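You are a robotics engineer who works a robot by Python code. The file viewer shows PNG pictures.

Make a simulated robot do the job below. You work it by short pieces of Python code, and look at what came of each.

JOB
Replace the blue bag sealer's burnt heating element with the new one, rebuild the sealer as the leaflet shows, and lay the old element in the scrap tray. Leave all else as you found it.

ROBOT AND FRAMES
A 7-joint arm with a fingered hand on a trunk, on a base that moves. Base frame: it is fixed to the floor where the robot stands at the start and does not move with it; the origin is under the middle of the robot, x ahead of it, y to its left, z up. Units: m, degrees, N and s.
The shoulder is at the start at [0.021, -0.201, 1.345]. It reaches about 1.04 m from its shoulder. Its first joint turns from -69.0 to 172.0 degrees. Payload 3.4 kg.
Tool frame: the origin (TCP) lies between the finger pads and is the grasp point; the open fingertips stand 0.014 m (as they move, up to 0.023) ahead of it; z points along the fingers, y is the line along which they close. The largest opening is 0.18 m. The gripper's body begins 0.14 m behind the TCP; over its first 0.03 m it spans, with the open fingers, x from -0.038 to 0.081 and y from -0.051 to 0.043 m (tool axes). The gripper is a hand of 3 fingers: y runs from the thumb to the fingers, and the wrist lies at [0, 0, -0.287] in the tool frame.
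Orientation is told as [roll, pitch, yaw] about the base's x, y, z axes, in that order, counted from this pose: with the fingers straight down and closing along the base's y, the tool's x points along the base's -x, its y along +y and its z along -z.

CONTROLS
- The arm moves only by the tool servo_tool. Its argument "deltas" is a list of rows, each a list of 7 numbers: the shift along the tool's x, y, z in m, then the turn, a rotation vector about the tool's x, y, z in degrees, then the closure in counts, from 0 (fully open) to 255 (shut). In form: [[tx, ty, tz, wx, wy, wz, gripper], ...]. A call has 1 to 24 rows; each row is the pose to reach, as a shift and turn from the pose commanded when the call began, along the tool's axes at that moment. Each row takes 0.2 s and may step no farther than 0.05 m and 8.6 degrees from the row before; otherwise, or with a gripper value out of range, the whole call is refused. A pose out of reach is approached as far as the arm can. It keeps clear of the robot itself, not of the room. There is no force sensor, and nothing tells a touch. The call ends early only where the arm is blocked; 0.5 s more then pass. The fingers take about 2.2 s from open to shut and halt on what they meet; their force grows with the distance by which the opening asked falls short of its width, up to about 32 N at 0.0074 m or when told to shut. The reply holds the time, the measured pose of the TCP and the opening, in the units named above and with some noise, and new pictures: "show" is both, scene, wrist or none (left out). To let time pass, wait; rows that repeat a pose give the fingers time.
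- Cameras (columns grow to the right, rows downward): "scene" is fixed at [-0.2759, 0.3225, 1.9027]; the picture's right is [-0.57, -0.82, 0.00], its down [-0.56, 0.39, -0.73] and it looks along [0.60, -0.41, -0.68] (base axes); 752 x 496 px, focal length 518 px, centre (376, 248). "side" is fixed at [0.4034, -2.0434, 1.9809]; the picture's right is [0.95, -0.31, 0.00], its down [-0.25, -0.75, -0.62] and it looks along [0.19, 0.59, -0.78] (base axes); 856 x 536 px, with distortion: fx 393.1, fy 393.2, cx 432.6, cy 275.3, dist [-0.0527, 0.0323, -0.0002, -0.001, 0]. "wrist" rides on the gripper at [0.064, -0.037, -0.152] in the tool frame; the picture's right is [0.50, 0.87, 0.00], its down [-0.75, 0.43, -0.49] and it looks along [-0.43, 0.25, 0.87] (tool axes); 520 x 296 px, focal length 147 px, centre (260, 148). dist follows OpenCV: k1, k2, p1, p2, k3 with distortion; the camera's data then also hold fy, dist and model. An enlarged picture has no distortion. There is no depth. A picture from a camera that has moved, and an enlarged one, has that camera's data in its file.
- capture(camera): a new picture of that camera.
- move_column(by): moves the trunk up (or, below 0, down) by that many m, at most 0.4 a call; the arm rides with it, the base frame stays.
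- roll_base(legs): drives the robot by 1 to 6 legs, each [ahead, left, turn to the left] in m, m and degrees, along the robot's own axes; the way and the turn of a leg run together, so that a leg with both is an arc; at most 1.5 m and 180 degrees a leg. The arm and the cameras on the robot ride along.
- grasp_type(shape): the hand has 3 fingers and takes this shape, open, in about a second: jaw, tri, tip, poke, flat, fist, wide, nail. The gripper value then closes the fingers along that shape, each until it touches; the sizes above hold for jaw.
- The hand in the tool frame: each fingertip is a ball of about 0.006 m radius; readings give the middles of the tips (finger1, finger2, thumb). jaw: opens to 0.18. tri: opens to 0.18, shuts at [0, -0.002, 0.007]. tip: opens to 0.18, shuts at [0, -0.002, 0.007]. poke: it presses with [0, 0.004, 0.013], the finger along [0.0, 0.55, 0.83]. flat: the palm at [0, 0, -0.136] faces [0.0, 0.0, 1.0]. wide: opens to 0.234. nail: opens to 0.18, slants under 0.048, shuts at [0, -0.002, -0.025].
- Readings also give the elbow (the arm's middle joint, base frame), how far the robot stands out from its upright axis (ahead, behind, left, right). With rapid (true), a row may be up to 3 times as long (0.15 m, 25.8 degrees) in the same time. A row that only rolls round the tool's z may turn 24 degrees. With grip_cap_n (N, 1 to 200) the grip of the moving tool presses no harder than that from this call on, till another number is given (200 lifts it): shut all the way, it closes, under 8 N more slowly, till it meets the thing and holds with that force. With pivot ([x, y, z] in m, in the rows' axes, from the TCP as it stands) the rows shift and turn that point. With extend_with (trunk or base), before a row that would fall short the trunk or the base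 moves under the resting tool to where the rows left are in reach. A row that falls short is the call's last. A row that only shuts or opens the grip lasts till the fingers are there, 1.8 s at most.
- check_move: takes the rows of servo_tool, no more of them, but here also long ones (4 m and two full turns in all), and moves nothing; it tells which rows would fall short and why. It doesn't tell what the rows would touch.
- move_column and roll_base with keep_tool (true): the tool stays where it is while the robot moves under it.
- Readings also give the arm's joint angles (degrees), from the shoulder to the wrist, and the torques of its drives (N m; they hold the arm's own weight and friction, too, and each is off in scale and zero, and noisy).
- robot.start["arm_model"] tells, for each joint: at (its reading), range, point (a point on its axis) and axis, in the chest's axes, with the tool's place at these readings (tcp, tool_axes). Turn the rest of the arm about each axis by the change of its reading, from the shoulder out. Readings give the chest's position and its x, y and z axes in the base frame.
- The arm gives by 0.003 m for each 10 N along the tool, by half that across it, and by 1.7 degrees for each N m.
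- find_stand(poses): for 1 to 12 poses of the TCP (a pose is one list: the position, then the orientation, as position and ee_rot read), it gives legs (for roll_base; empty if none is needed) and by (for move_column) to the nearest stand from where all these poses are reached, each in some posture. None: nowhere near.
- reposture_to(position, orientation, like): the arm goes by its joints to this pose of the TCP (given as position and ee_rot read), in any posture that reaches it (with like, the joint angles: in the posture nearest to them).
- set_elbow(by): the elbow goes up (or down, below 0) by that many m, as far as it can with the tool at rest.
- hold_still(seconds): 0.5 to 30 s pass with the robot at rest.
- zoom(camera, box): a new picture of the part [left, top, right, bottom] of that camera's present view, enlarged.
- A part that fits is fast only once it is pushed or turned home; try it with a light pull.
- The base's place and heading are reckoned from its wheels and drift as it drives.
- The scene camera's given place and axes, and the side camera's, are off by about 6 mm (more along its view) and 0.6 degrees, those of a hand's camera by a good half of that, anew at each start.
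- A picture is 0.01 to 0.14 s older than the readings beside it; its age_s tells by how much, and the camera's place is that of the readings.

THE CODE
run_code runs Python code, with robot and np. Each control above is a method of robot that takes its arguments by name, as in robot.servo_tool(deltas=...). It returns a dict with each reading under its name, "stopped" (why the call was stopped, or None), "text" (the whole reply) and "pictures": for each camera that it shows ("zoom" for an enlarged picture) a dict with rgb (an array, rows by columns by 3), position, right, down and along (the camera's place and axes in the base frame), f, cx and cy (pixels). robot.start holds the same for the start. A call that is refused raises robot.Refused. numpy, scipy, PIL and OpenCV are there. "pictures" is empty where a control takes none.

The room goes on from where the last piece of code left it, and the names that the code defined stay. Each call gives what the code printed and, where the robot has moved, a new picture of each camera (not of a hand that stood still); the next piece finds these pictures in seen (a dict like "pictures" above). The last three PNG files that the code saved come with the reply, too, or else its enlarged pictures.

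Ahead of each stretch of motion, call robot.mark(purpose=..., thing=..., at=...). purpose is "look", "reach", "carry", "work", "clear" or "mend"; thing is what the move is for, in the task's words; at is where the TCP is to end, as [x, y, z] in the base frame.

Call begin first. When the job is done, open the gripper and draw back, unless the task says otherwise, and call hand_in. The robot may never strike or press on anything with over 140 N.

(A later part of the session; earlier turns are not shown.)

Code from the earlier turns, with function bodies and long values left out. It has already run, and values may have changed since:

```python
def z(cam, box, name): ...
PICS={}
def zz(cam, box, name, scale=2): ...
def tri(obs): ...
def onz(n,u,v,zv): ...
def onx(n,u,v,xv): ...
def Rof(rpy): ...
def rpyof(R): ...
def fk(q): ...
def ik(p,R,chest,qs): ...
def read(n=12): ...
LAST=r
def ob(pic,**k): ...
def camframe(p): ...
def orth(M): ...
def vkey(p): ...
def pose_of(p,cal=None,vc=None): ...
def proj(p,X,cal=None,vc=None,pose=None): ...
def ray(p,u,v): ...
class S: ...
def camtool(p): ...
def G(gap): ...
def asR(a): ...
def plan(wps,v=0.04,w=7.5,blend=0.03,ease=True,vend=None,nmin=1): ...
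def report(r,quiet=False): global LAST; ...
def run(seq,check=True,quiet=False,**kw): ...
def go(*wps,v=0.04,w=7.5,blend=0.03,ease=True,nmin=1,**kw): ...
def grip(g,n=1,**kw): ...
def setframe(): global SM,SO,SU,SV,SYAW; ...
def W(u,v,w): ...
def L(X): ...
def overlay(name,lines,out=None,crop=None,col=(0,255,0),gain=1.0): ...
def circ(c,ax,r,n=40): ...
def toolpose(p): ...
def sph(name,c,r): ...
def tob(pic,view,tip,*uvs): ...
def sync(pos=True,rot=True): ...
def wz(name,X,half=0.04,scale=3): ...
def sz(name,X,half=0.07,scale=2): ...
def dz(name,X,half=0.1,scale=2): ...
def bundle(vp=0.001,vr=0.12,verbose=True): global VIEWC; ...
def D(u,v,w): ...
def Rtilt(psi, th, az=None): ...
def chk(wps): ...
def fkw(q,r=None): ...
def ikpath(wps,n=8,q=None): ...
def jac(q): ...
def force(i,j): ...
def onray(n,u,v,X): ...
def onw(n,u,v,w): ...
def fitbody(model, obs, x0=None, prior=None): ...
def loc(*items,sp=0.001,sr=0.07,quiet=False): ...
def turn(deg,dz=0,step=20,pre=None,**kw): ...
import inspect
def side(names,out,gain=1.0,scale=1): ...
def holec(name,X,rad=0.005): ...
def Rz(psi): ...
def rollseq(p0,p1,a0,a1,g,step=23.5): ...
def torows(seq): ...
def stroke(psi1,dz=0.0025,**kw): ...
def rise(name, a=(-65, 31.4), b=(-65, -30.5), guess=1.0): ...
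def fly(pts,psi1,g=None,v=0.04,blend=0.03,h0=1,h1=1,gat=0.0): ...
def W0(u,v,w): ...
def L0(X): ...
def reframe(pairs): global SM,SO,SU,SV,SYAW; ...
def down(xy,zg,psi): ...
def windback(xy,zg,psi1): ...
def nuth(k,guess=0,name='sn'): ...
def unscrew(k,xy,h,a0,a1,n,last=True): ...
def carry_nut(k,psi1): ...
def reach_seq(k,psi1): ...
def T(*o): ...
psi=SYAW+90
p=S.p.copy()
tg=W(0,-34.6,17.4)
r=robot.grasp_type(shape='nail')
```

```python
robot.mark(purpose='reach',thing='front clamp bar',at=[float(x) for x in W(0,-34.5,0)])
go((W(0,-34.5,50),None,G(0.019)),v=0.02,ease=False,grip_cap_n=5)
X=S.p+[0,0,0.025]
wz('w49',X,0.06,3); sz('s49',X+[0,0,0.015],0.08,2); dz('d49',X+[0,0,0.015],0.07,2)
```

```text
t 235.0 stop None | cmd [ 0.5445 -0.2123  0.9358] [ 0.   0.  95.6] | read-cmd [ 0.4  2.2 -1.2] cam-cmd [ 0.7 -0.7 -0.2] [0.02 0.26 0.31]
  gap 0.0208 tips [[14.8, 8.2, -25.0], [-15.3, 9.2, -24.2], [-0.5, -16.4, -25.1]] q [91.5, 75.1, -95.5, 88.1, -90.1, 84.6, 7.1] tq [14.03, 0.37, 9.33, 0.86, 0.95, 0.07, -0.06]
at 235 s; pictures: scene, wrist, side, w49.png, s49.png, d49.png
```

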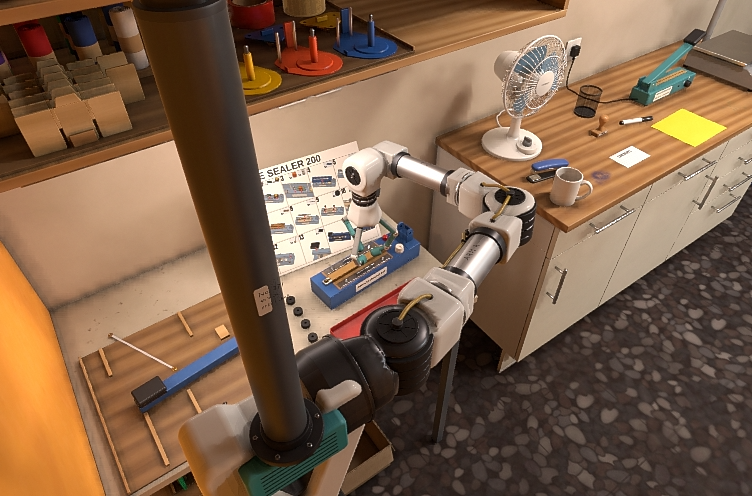

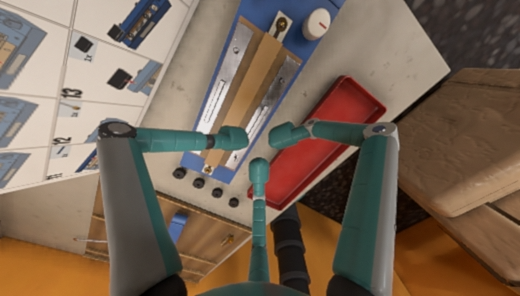

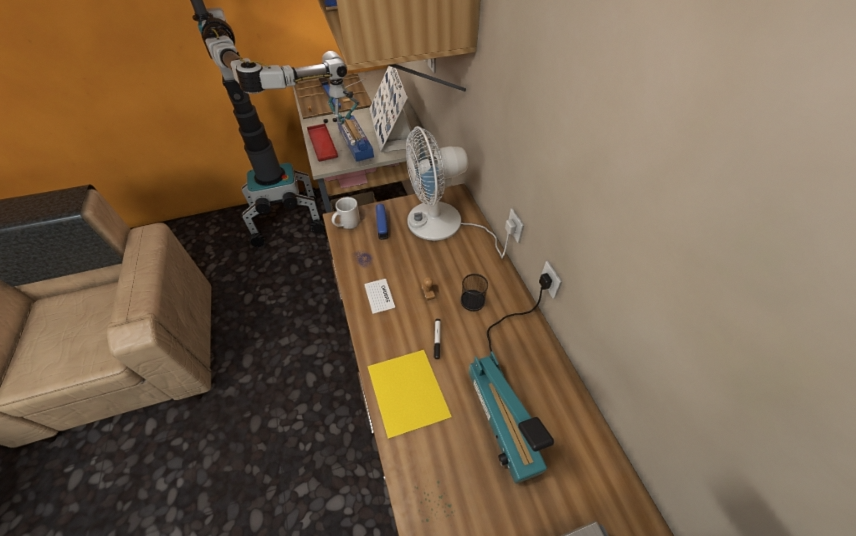

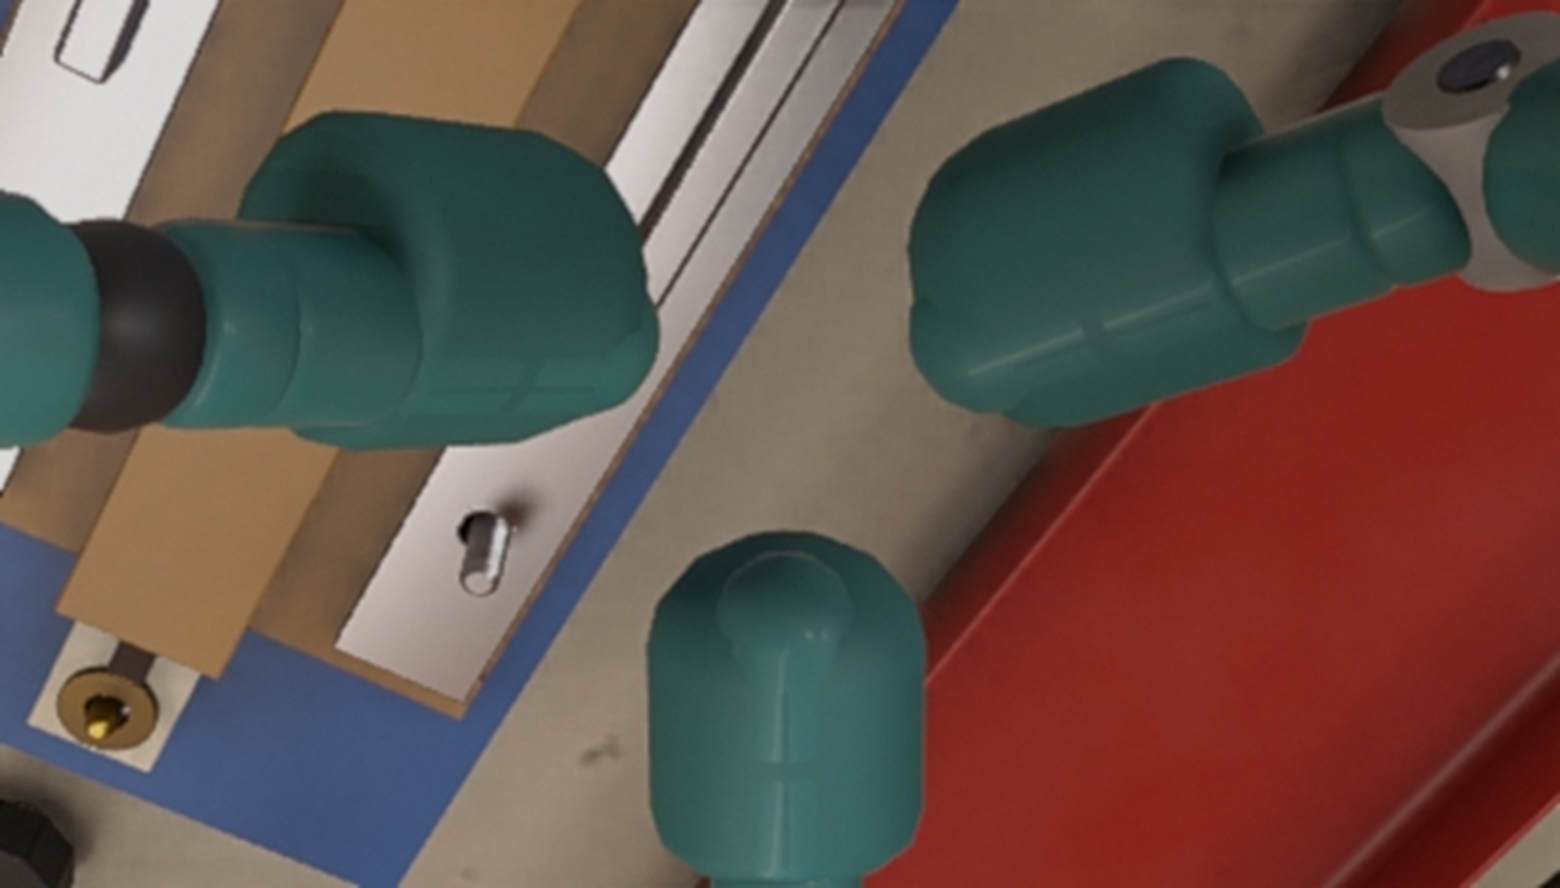

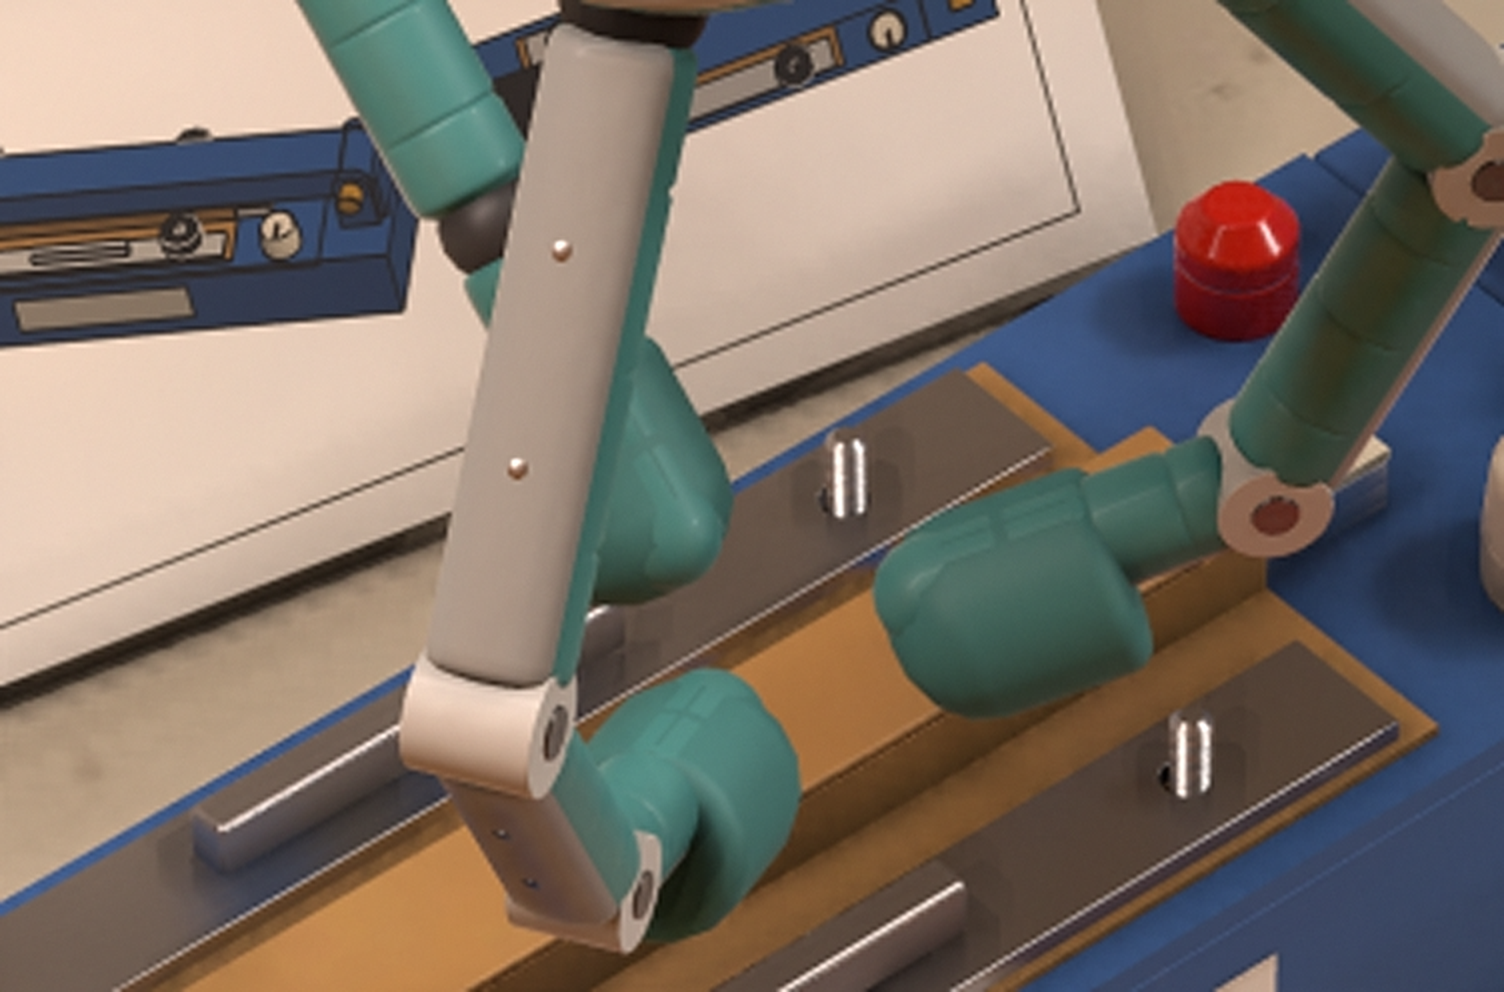

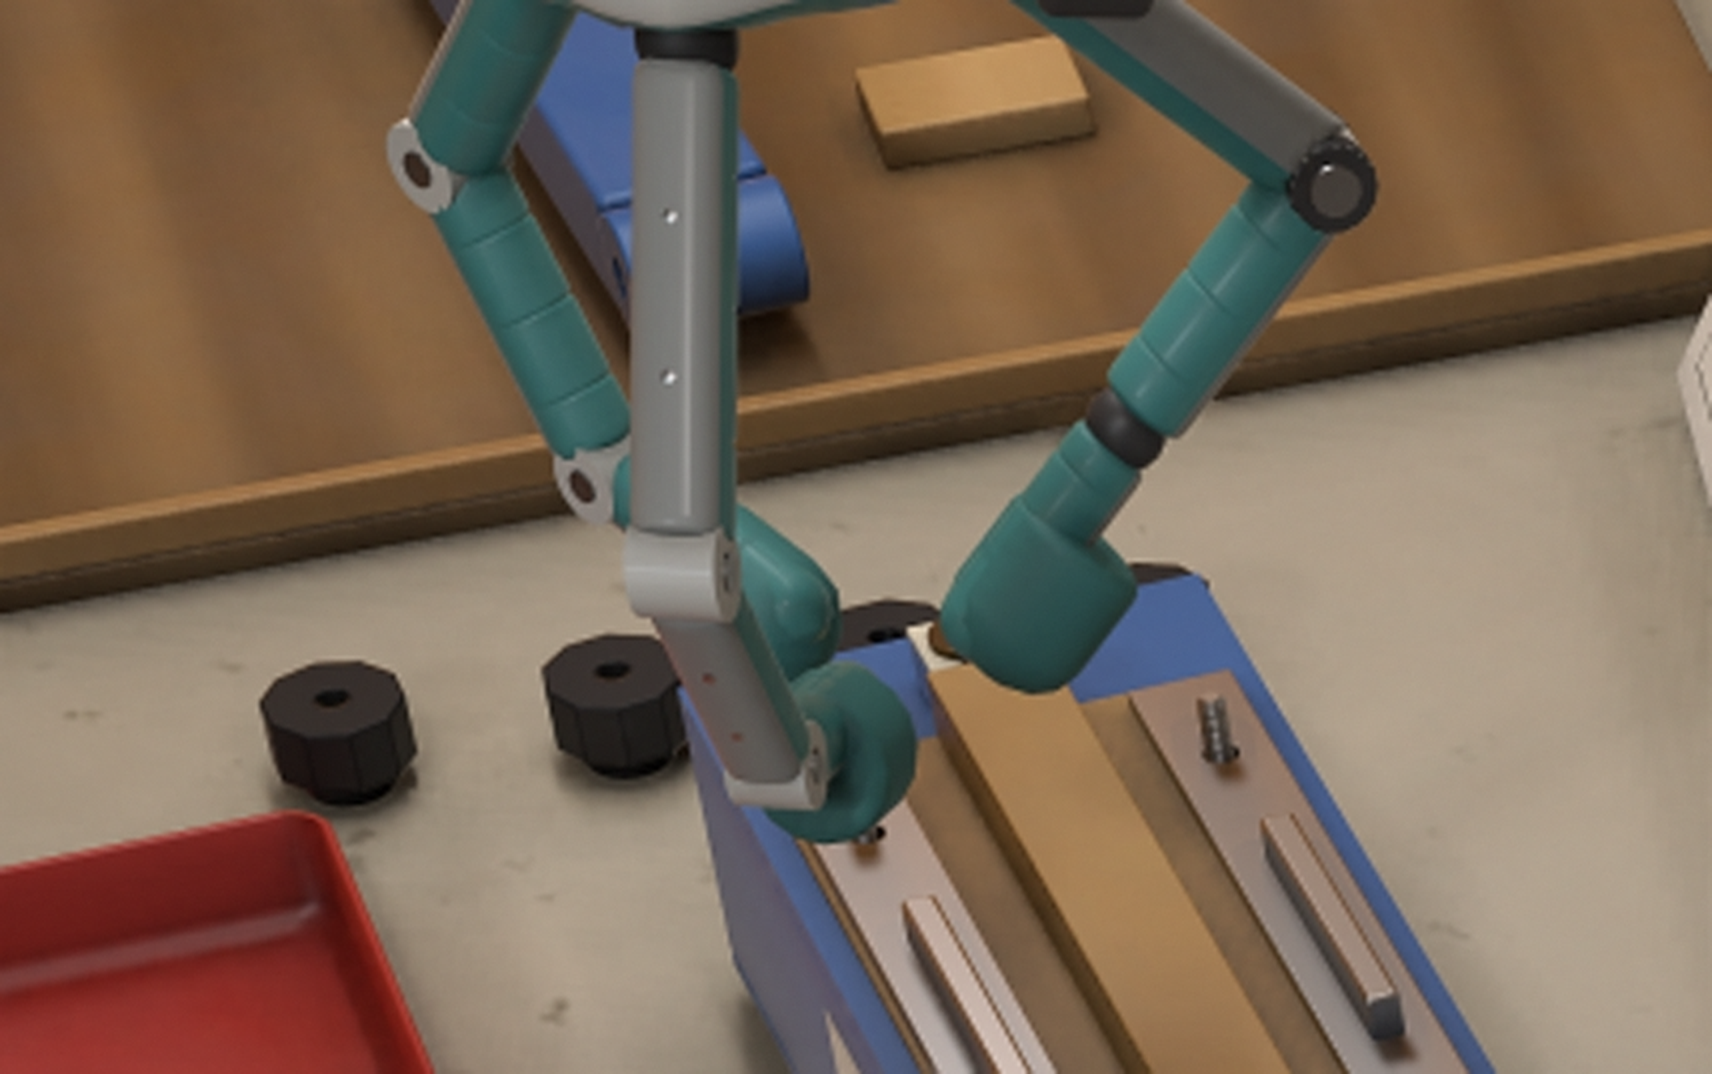

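```python
tp,tR=toolpose(PICS['w49'])
def TT(*o):
    X,e=tri(list(o));return ((X-tp)@tR*1000).round(1),round(max(e)*1000,1)
print('thumb distal joint',TT(('d49',1125,428),('s49',480,228),('w49',122,327)))
print('finger1 distal pin',TT(('s49',1277,515),('d49',815,775)), TT(('s49',1277,515),('w49',1478,68)))
tips=np.array(LAST['fingertips']);print(tips*1000)
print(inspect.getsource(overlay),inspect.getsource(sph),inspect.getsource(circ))
```

```text
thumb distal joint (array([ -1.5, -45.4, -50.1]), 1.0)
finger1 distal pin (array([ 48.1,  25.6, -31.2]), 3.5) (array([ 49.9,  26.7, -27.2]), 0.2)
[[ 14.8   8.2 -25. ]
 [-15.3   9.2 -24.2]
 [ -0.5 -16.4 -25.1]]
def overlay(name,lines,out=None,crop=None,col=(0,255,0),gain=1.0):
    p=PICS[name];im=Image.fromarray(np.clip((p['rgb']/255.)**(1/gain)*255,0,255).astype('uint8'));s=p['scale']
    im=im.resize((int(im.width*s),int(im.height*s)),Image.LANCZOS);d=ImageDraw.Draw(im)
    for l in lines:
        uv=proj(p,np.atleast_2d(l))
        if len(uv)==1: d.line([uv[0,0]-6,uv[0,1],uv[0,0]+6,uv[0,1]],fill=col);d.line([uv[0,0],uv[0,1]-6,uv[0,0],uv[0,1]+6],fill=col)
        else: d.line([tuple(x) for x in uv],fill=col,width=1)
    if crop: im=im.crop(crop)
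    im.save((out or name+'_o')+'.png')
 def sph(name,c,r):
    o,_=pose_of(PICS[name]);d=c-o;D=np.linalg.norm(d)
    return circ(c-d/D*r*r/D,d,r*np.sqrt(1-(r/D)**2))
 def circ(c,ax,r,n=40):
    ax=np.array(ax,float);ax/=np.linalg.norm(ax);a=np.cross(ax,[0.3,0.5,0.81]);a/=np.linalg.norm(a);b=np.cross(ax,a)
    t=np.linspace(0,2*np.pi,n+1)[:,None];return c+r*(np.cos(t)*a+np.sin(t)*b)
at 235 s; pictures: none, as the robot has not moved
```

```python
robot.mark(purpose='mend',thing='front clamp bar',at=[float(x) for x in W(0,-35.6,17)])
r=robot.grasp_type(shape='jaw');S.g=0;report(r,True)
go((W(0,-35.6,36),None,G(0.021)),(W(0,-35.6,16.9),None,G(0.021)),v=[0.02,0.007],blend=0,grip_cap_n=5)
wz('w50',W(0,-31,10),0.06,3)
```

```text
t 239.5 stop None | cmd [ 0.5434 -0.2124  0.9027] [ 0.   0.  95.6] | read-cmd [1.  2.2 0.8] cam-cmd [ 1.  -0.1  0.1] [0.13 0.14 0.18]
  gap 0.0223 tips [[14.8, 6.9, 6.7], [-15.1, 8.0, 7.4], [0.1, -16.2, 6.1]] q [88.2, 74.8, -96.3, 87.7, -90.8, 80.6, 7.2] tq [13.63, 2.04, 9.12, 1.22, 0.79, -0.07, -0.05]
at 239 s; pictures: scene, wrist, side, w50.png
```

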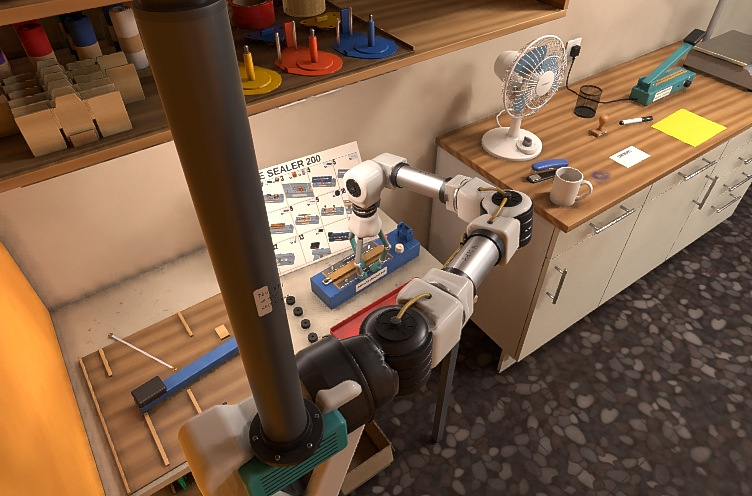

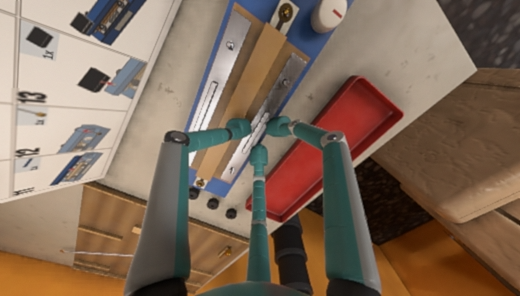

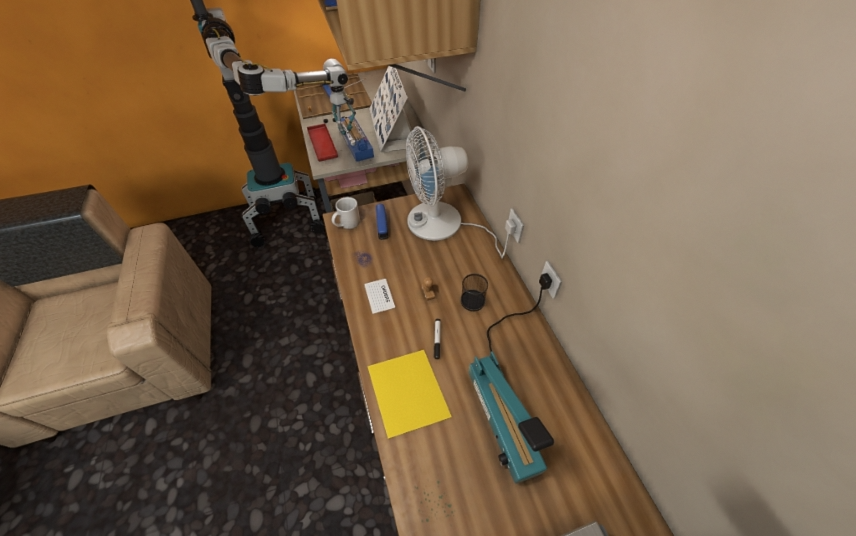

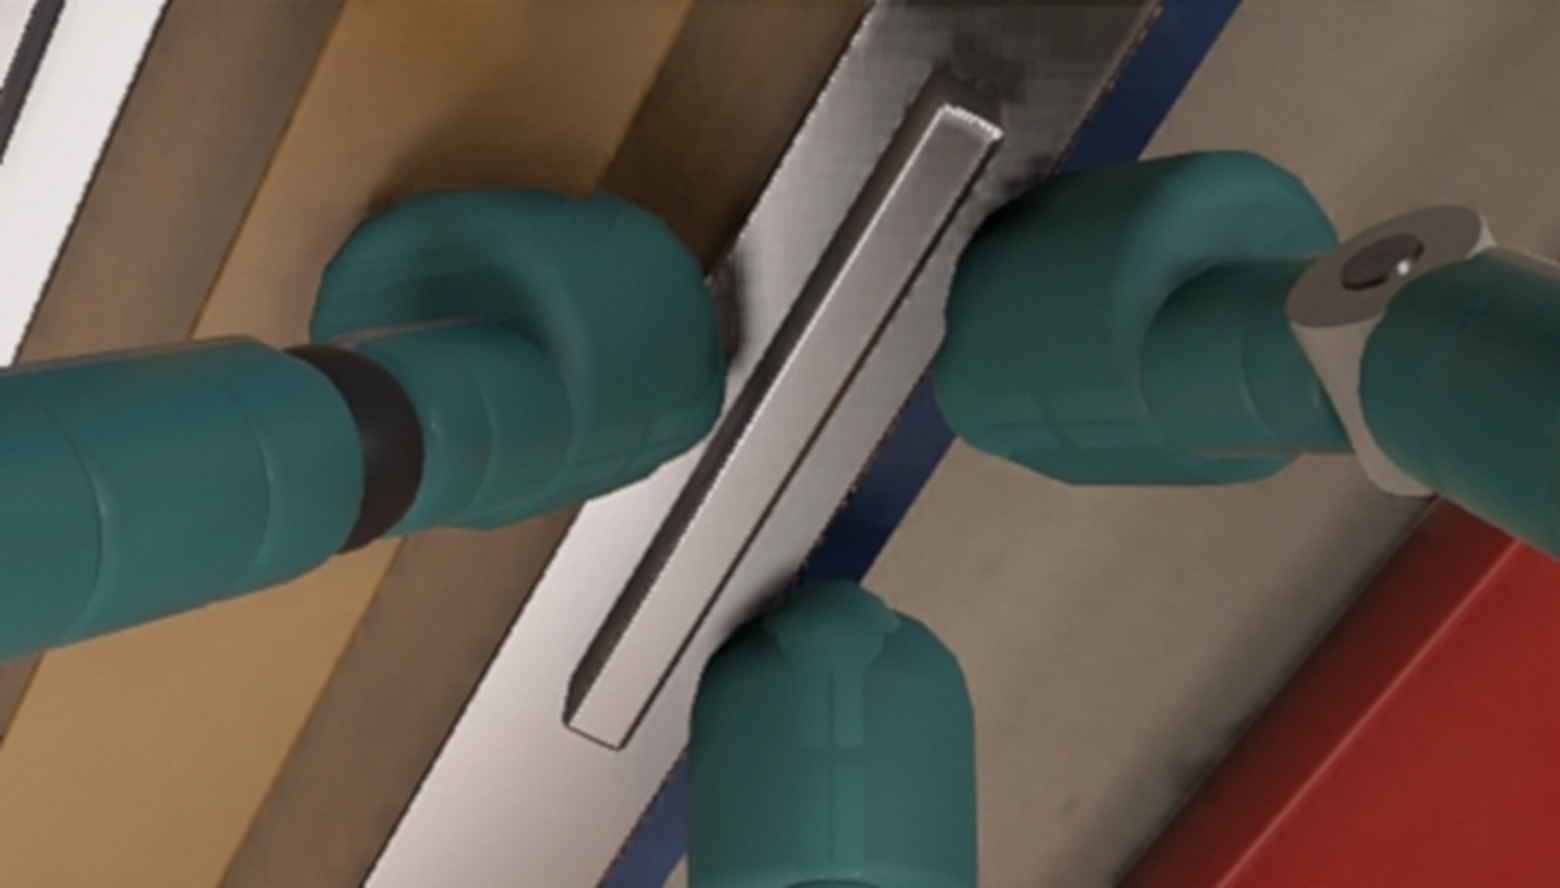

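```python
loc(('w50',{(29.3,-28.1,12.9):(946,105),(29.3,-33.2,12.9):(1001,132),(-29.8,-28.1,12.9):(565,719),(-29.8,-33.2,12.9):(622,749)}))
robot.mark(purpose='reach',thing='front clamp bar',at=[float(x) for x in S.p])
run([(S.p.copy(),S.R.copy(),G(0.014)),(S.p.copy(),S.R.copy(),G(0.0085))],check=False,grip_cap_n=5);IB=len(S.log)-1
wz('w51',W(0,-31,10),0.06,3); sz('s51',W(0,-31,12),0.06,2); dz('d51',W(0,-31,12),0.07,2)
```

```text
tool [ -0.4 -35.9  18.3] [ 0.15 -0.16 95.85] act-cmd [-0.4 -0.3  1.4] corr [-1.3  0.4  1.2] res [-4. -5.  2.  3.  1.  3.  0. -1.]
t 241.5 stop None | cmd [ 0.5434 -0.2124  0.9027] [ 0.   0.  95.6] | read-cmd [0.6 3.9 0. ] cam-cmd [0.8 0.7 1.4] [0.15 0.   0.3 ]
  gap 0.0087 tips [[4.8, 4.3, 6.1], [-5.7, 3.5, 6.0], [0.4, -8.4, 6.4]] q [88.2, 74.8, -96.2, 87.7, -90.8, 80.4, 7.2] tq [9.25, 1.24, 5.13, 1.01, 0.39, 0.76, -0.09]
at 242 s; pictures: scene, wrist, side, w51.png, s51.png, d51.png
```

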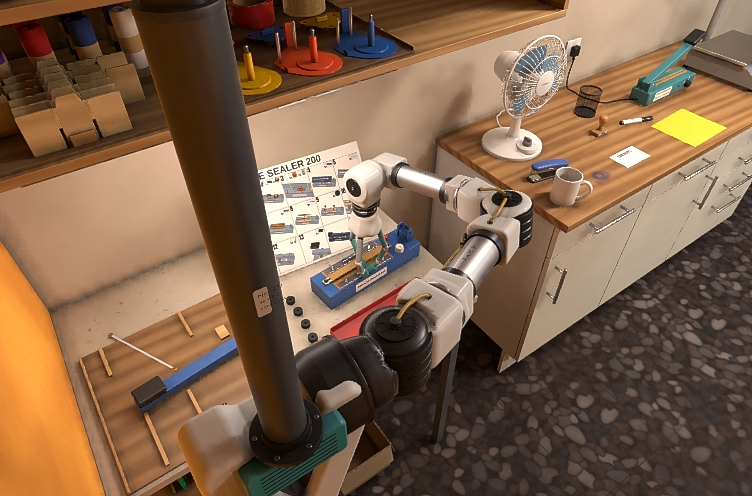

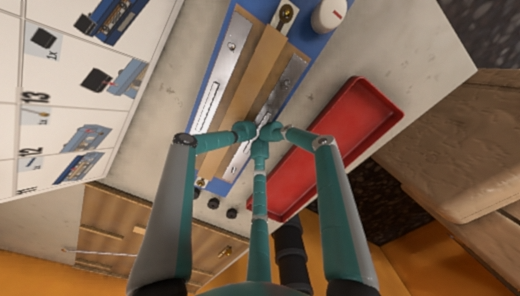

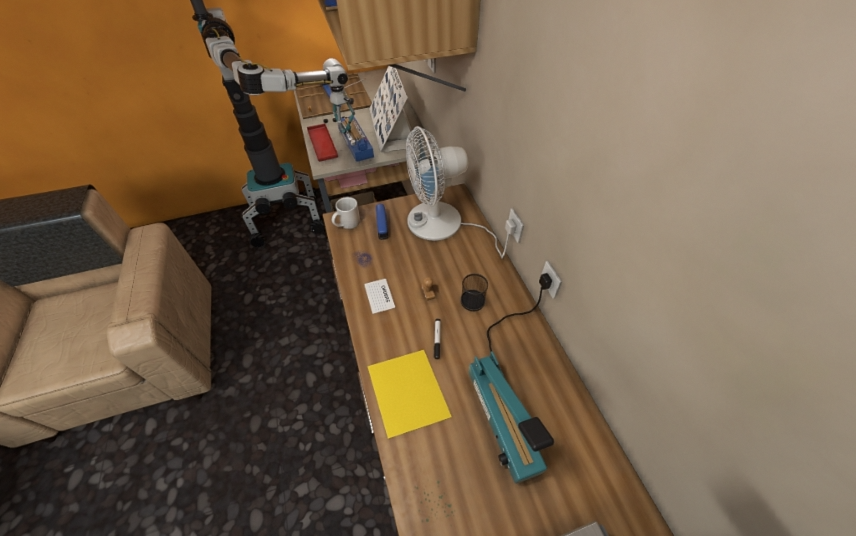

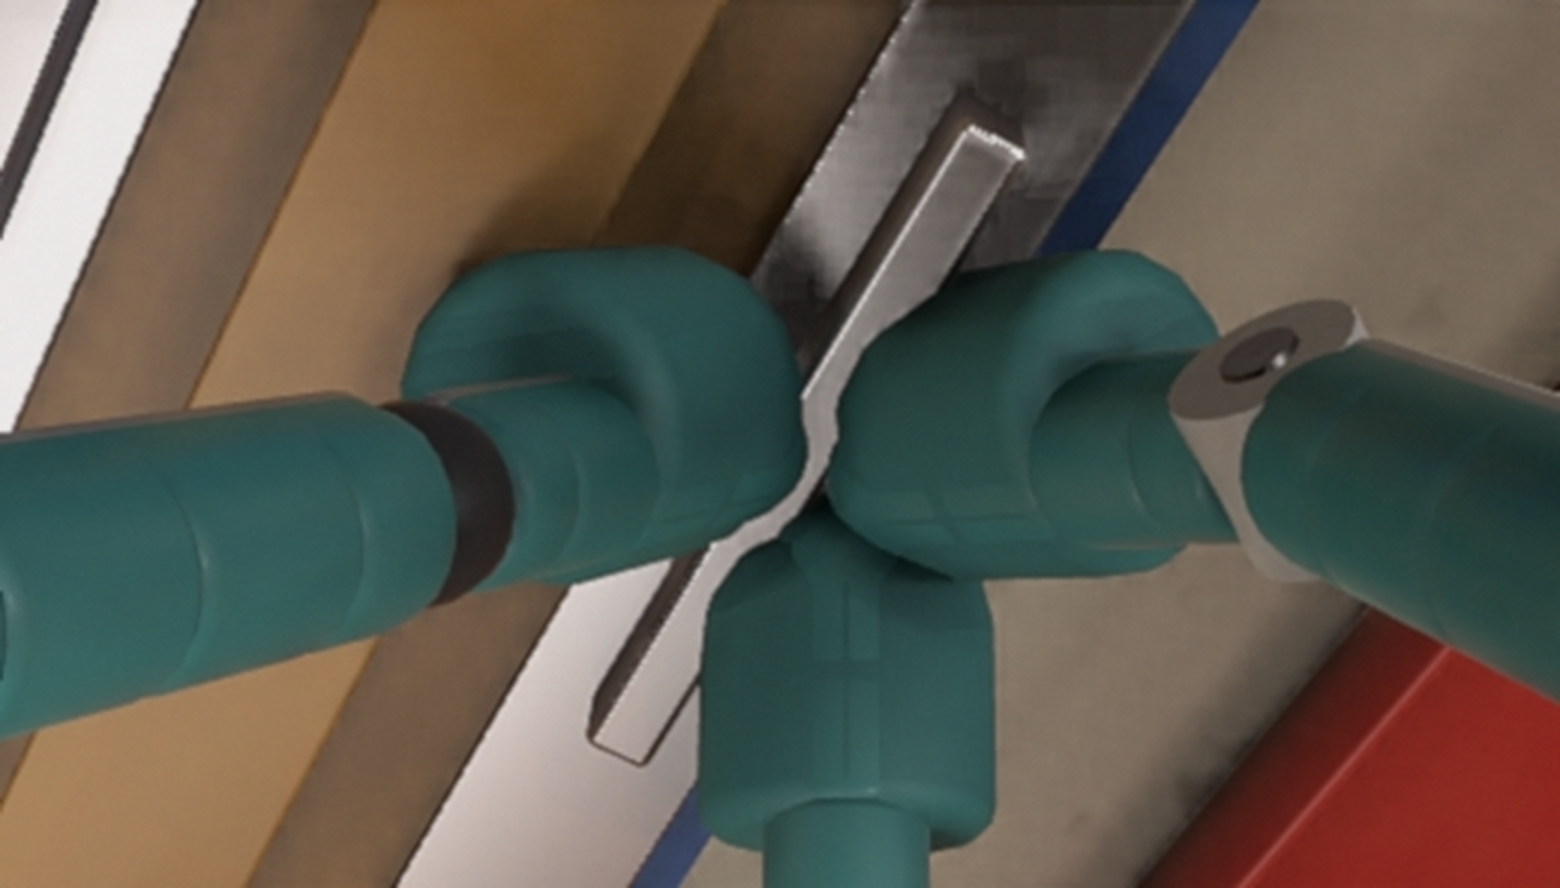

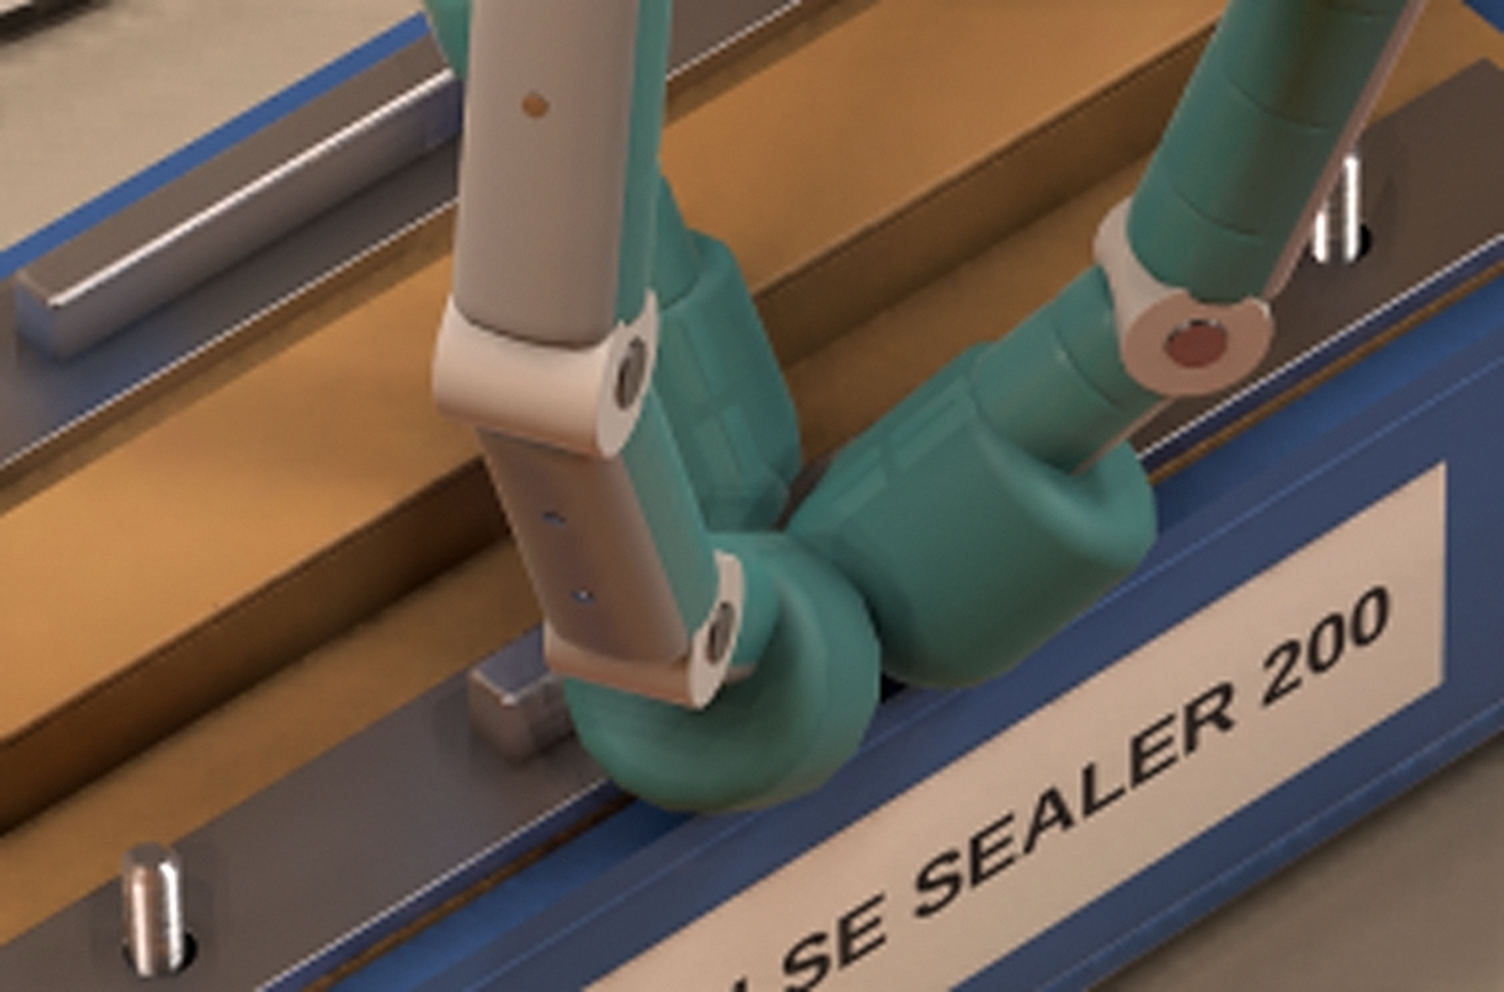

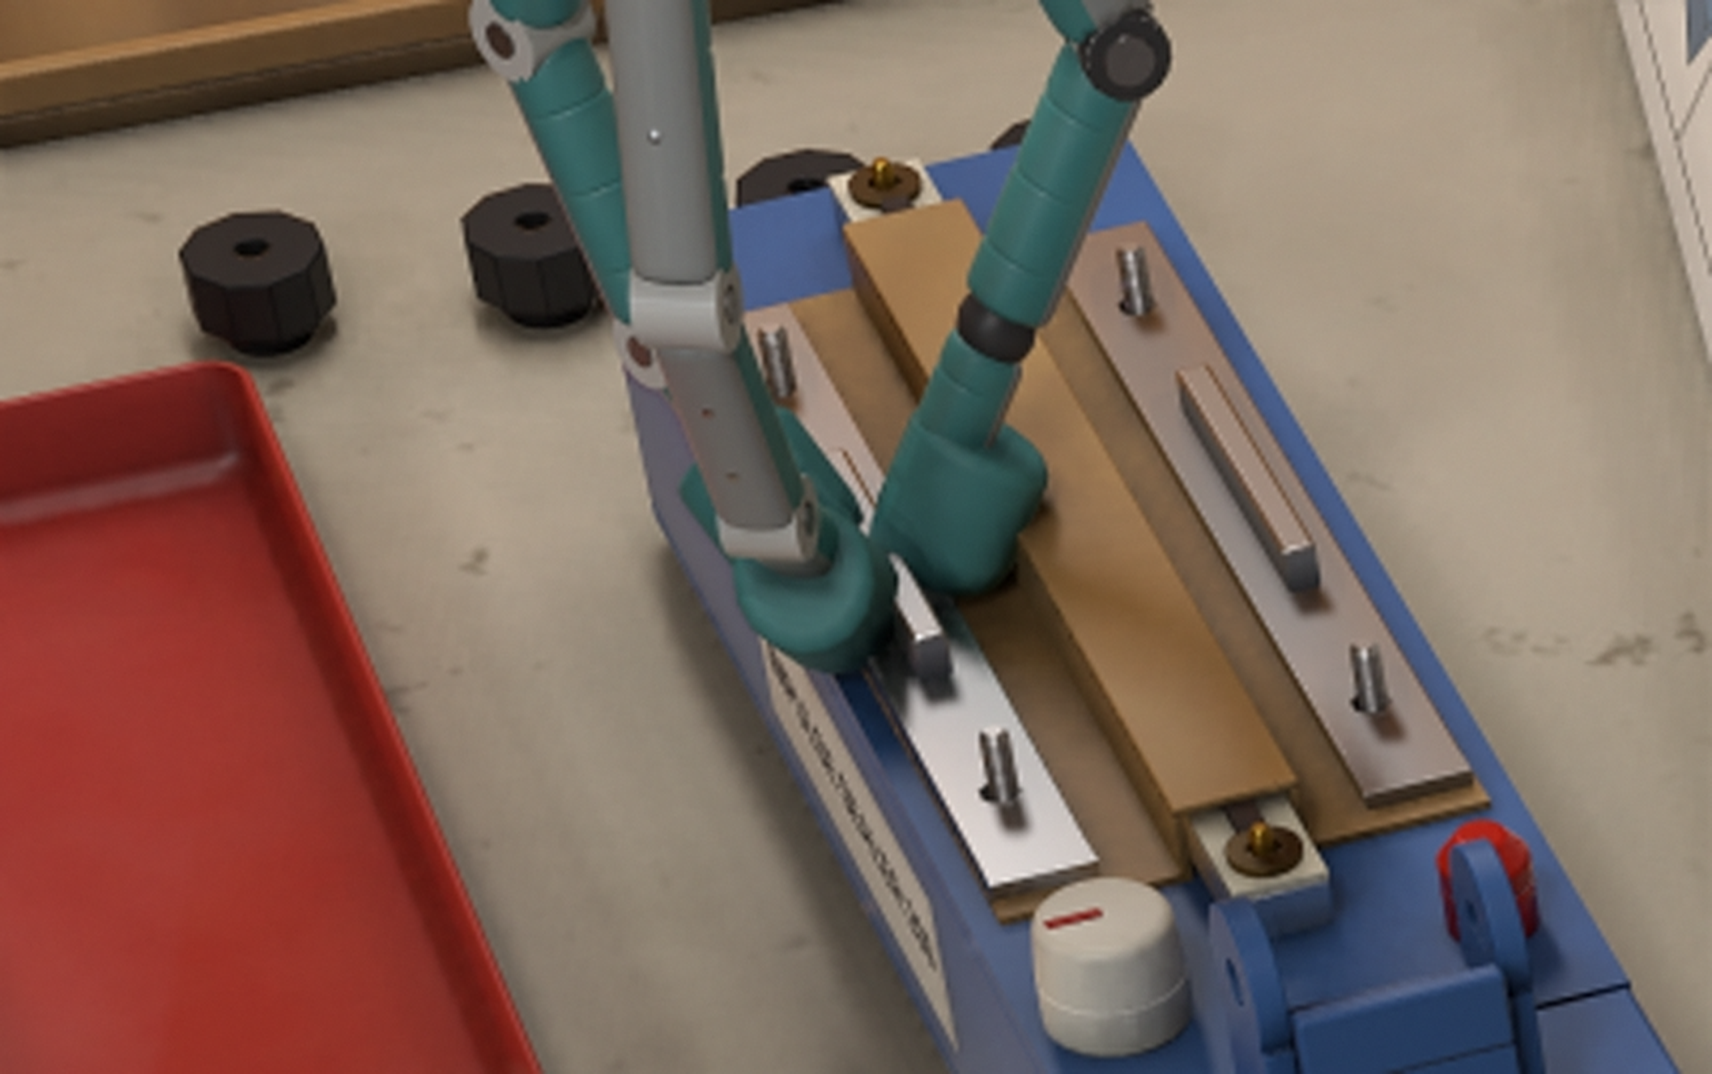

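```python
p=S.p.copy()
robot.mark(purpose='carry',thing='front clamp bar',at=[0.4365,0.19,0.853])
run([(p+[0,0,dz_],S.R.copy(),S.g) for dz_ in (0.0015,0.003,0.005,0.007)])
wz('w52',W(0,-31,15),0.06,3); sz('s52',W(0,-31,12),0.11,2); dz('d52',W(0,-31,12),0.07,2)
```

```text
t 243.1 stop None | cmd [ 0.5434 -0.2124  0.9097] [ 0.   0.  95.6] | read-cmd [ 0.5  1.7 -0.5] cam-cmd [ 0.6 -0.1 -0.4] [0.12 0.15 0.46]
  gap 0.0076 tips [[7.6, 3.8, 6.9], [-8.0, 3.6, 7.6], [-0.6, -9.1, 6.8]] q [88.6, 75.0, -95.9, 87.9, -90.8, 81.3, 7.2] tq [12.72, 2.0, 8.04, 0.61, 0.77, 0.49, -0.11]
at 243 s; pictures: scene, wrist, side, w52.png, s52.png, d52.png
```

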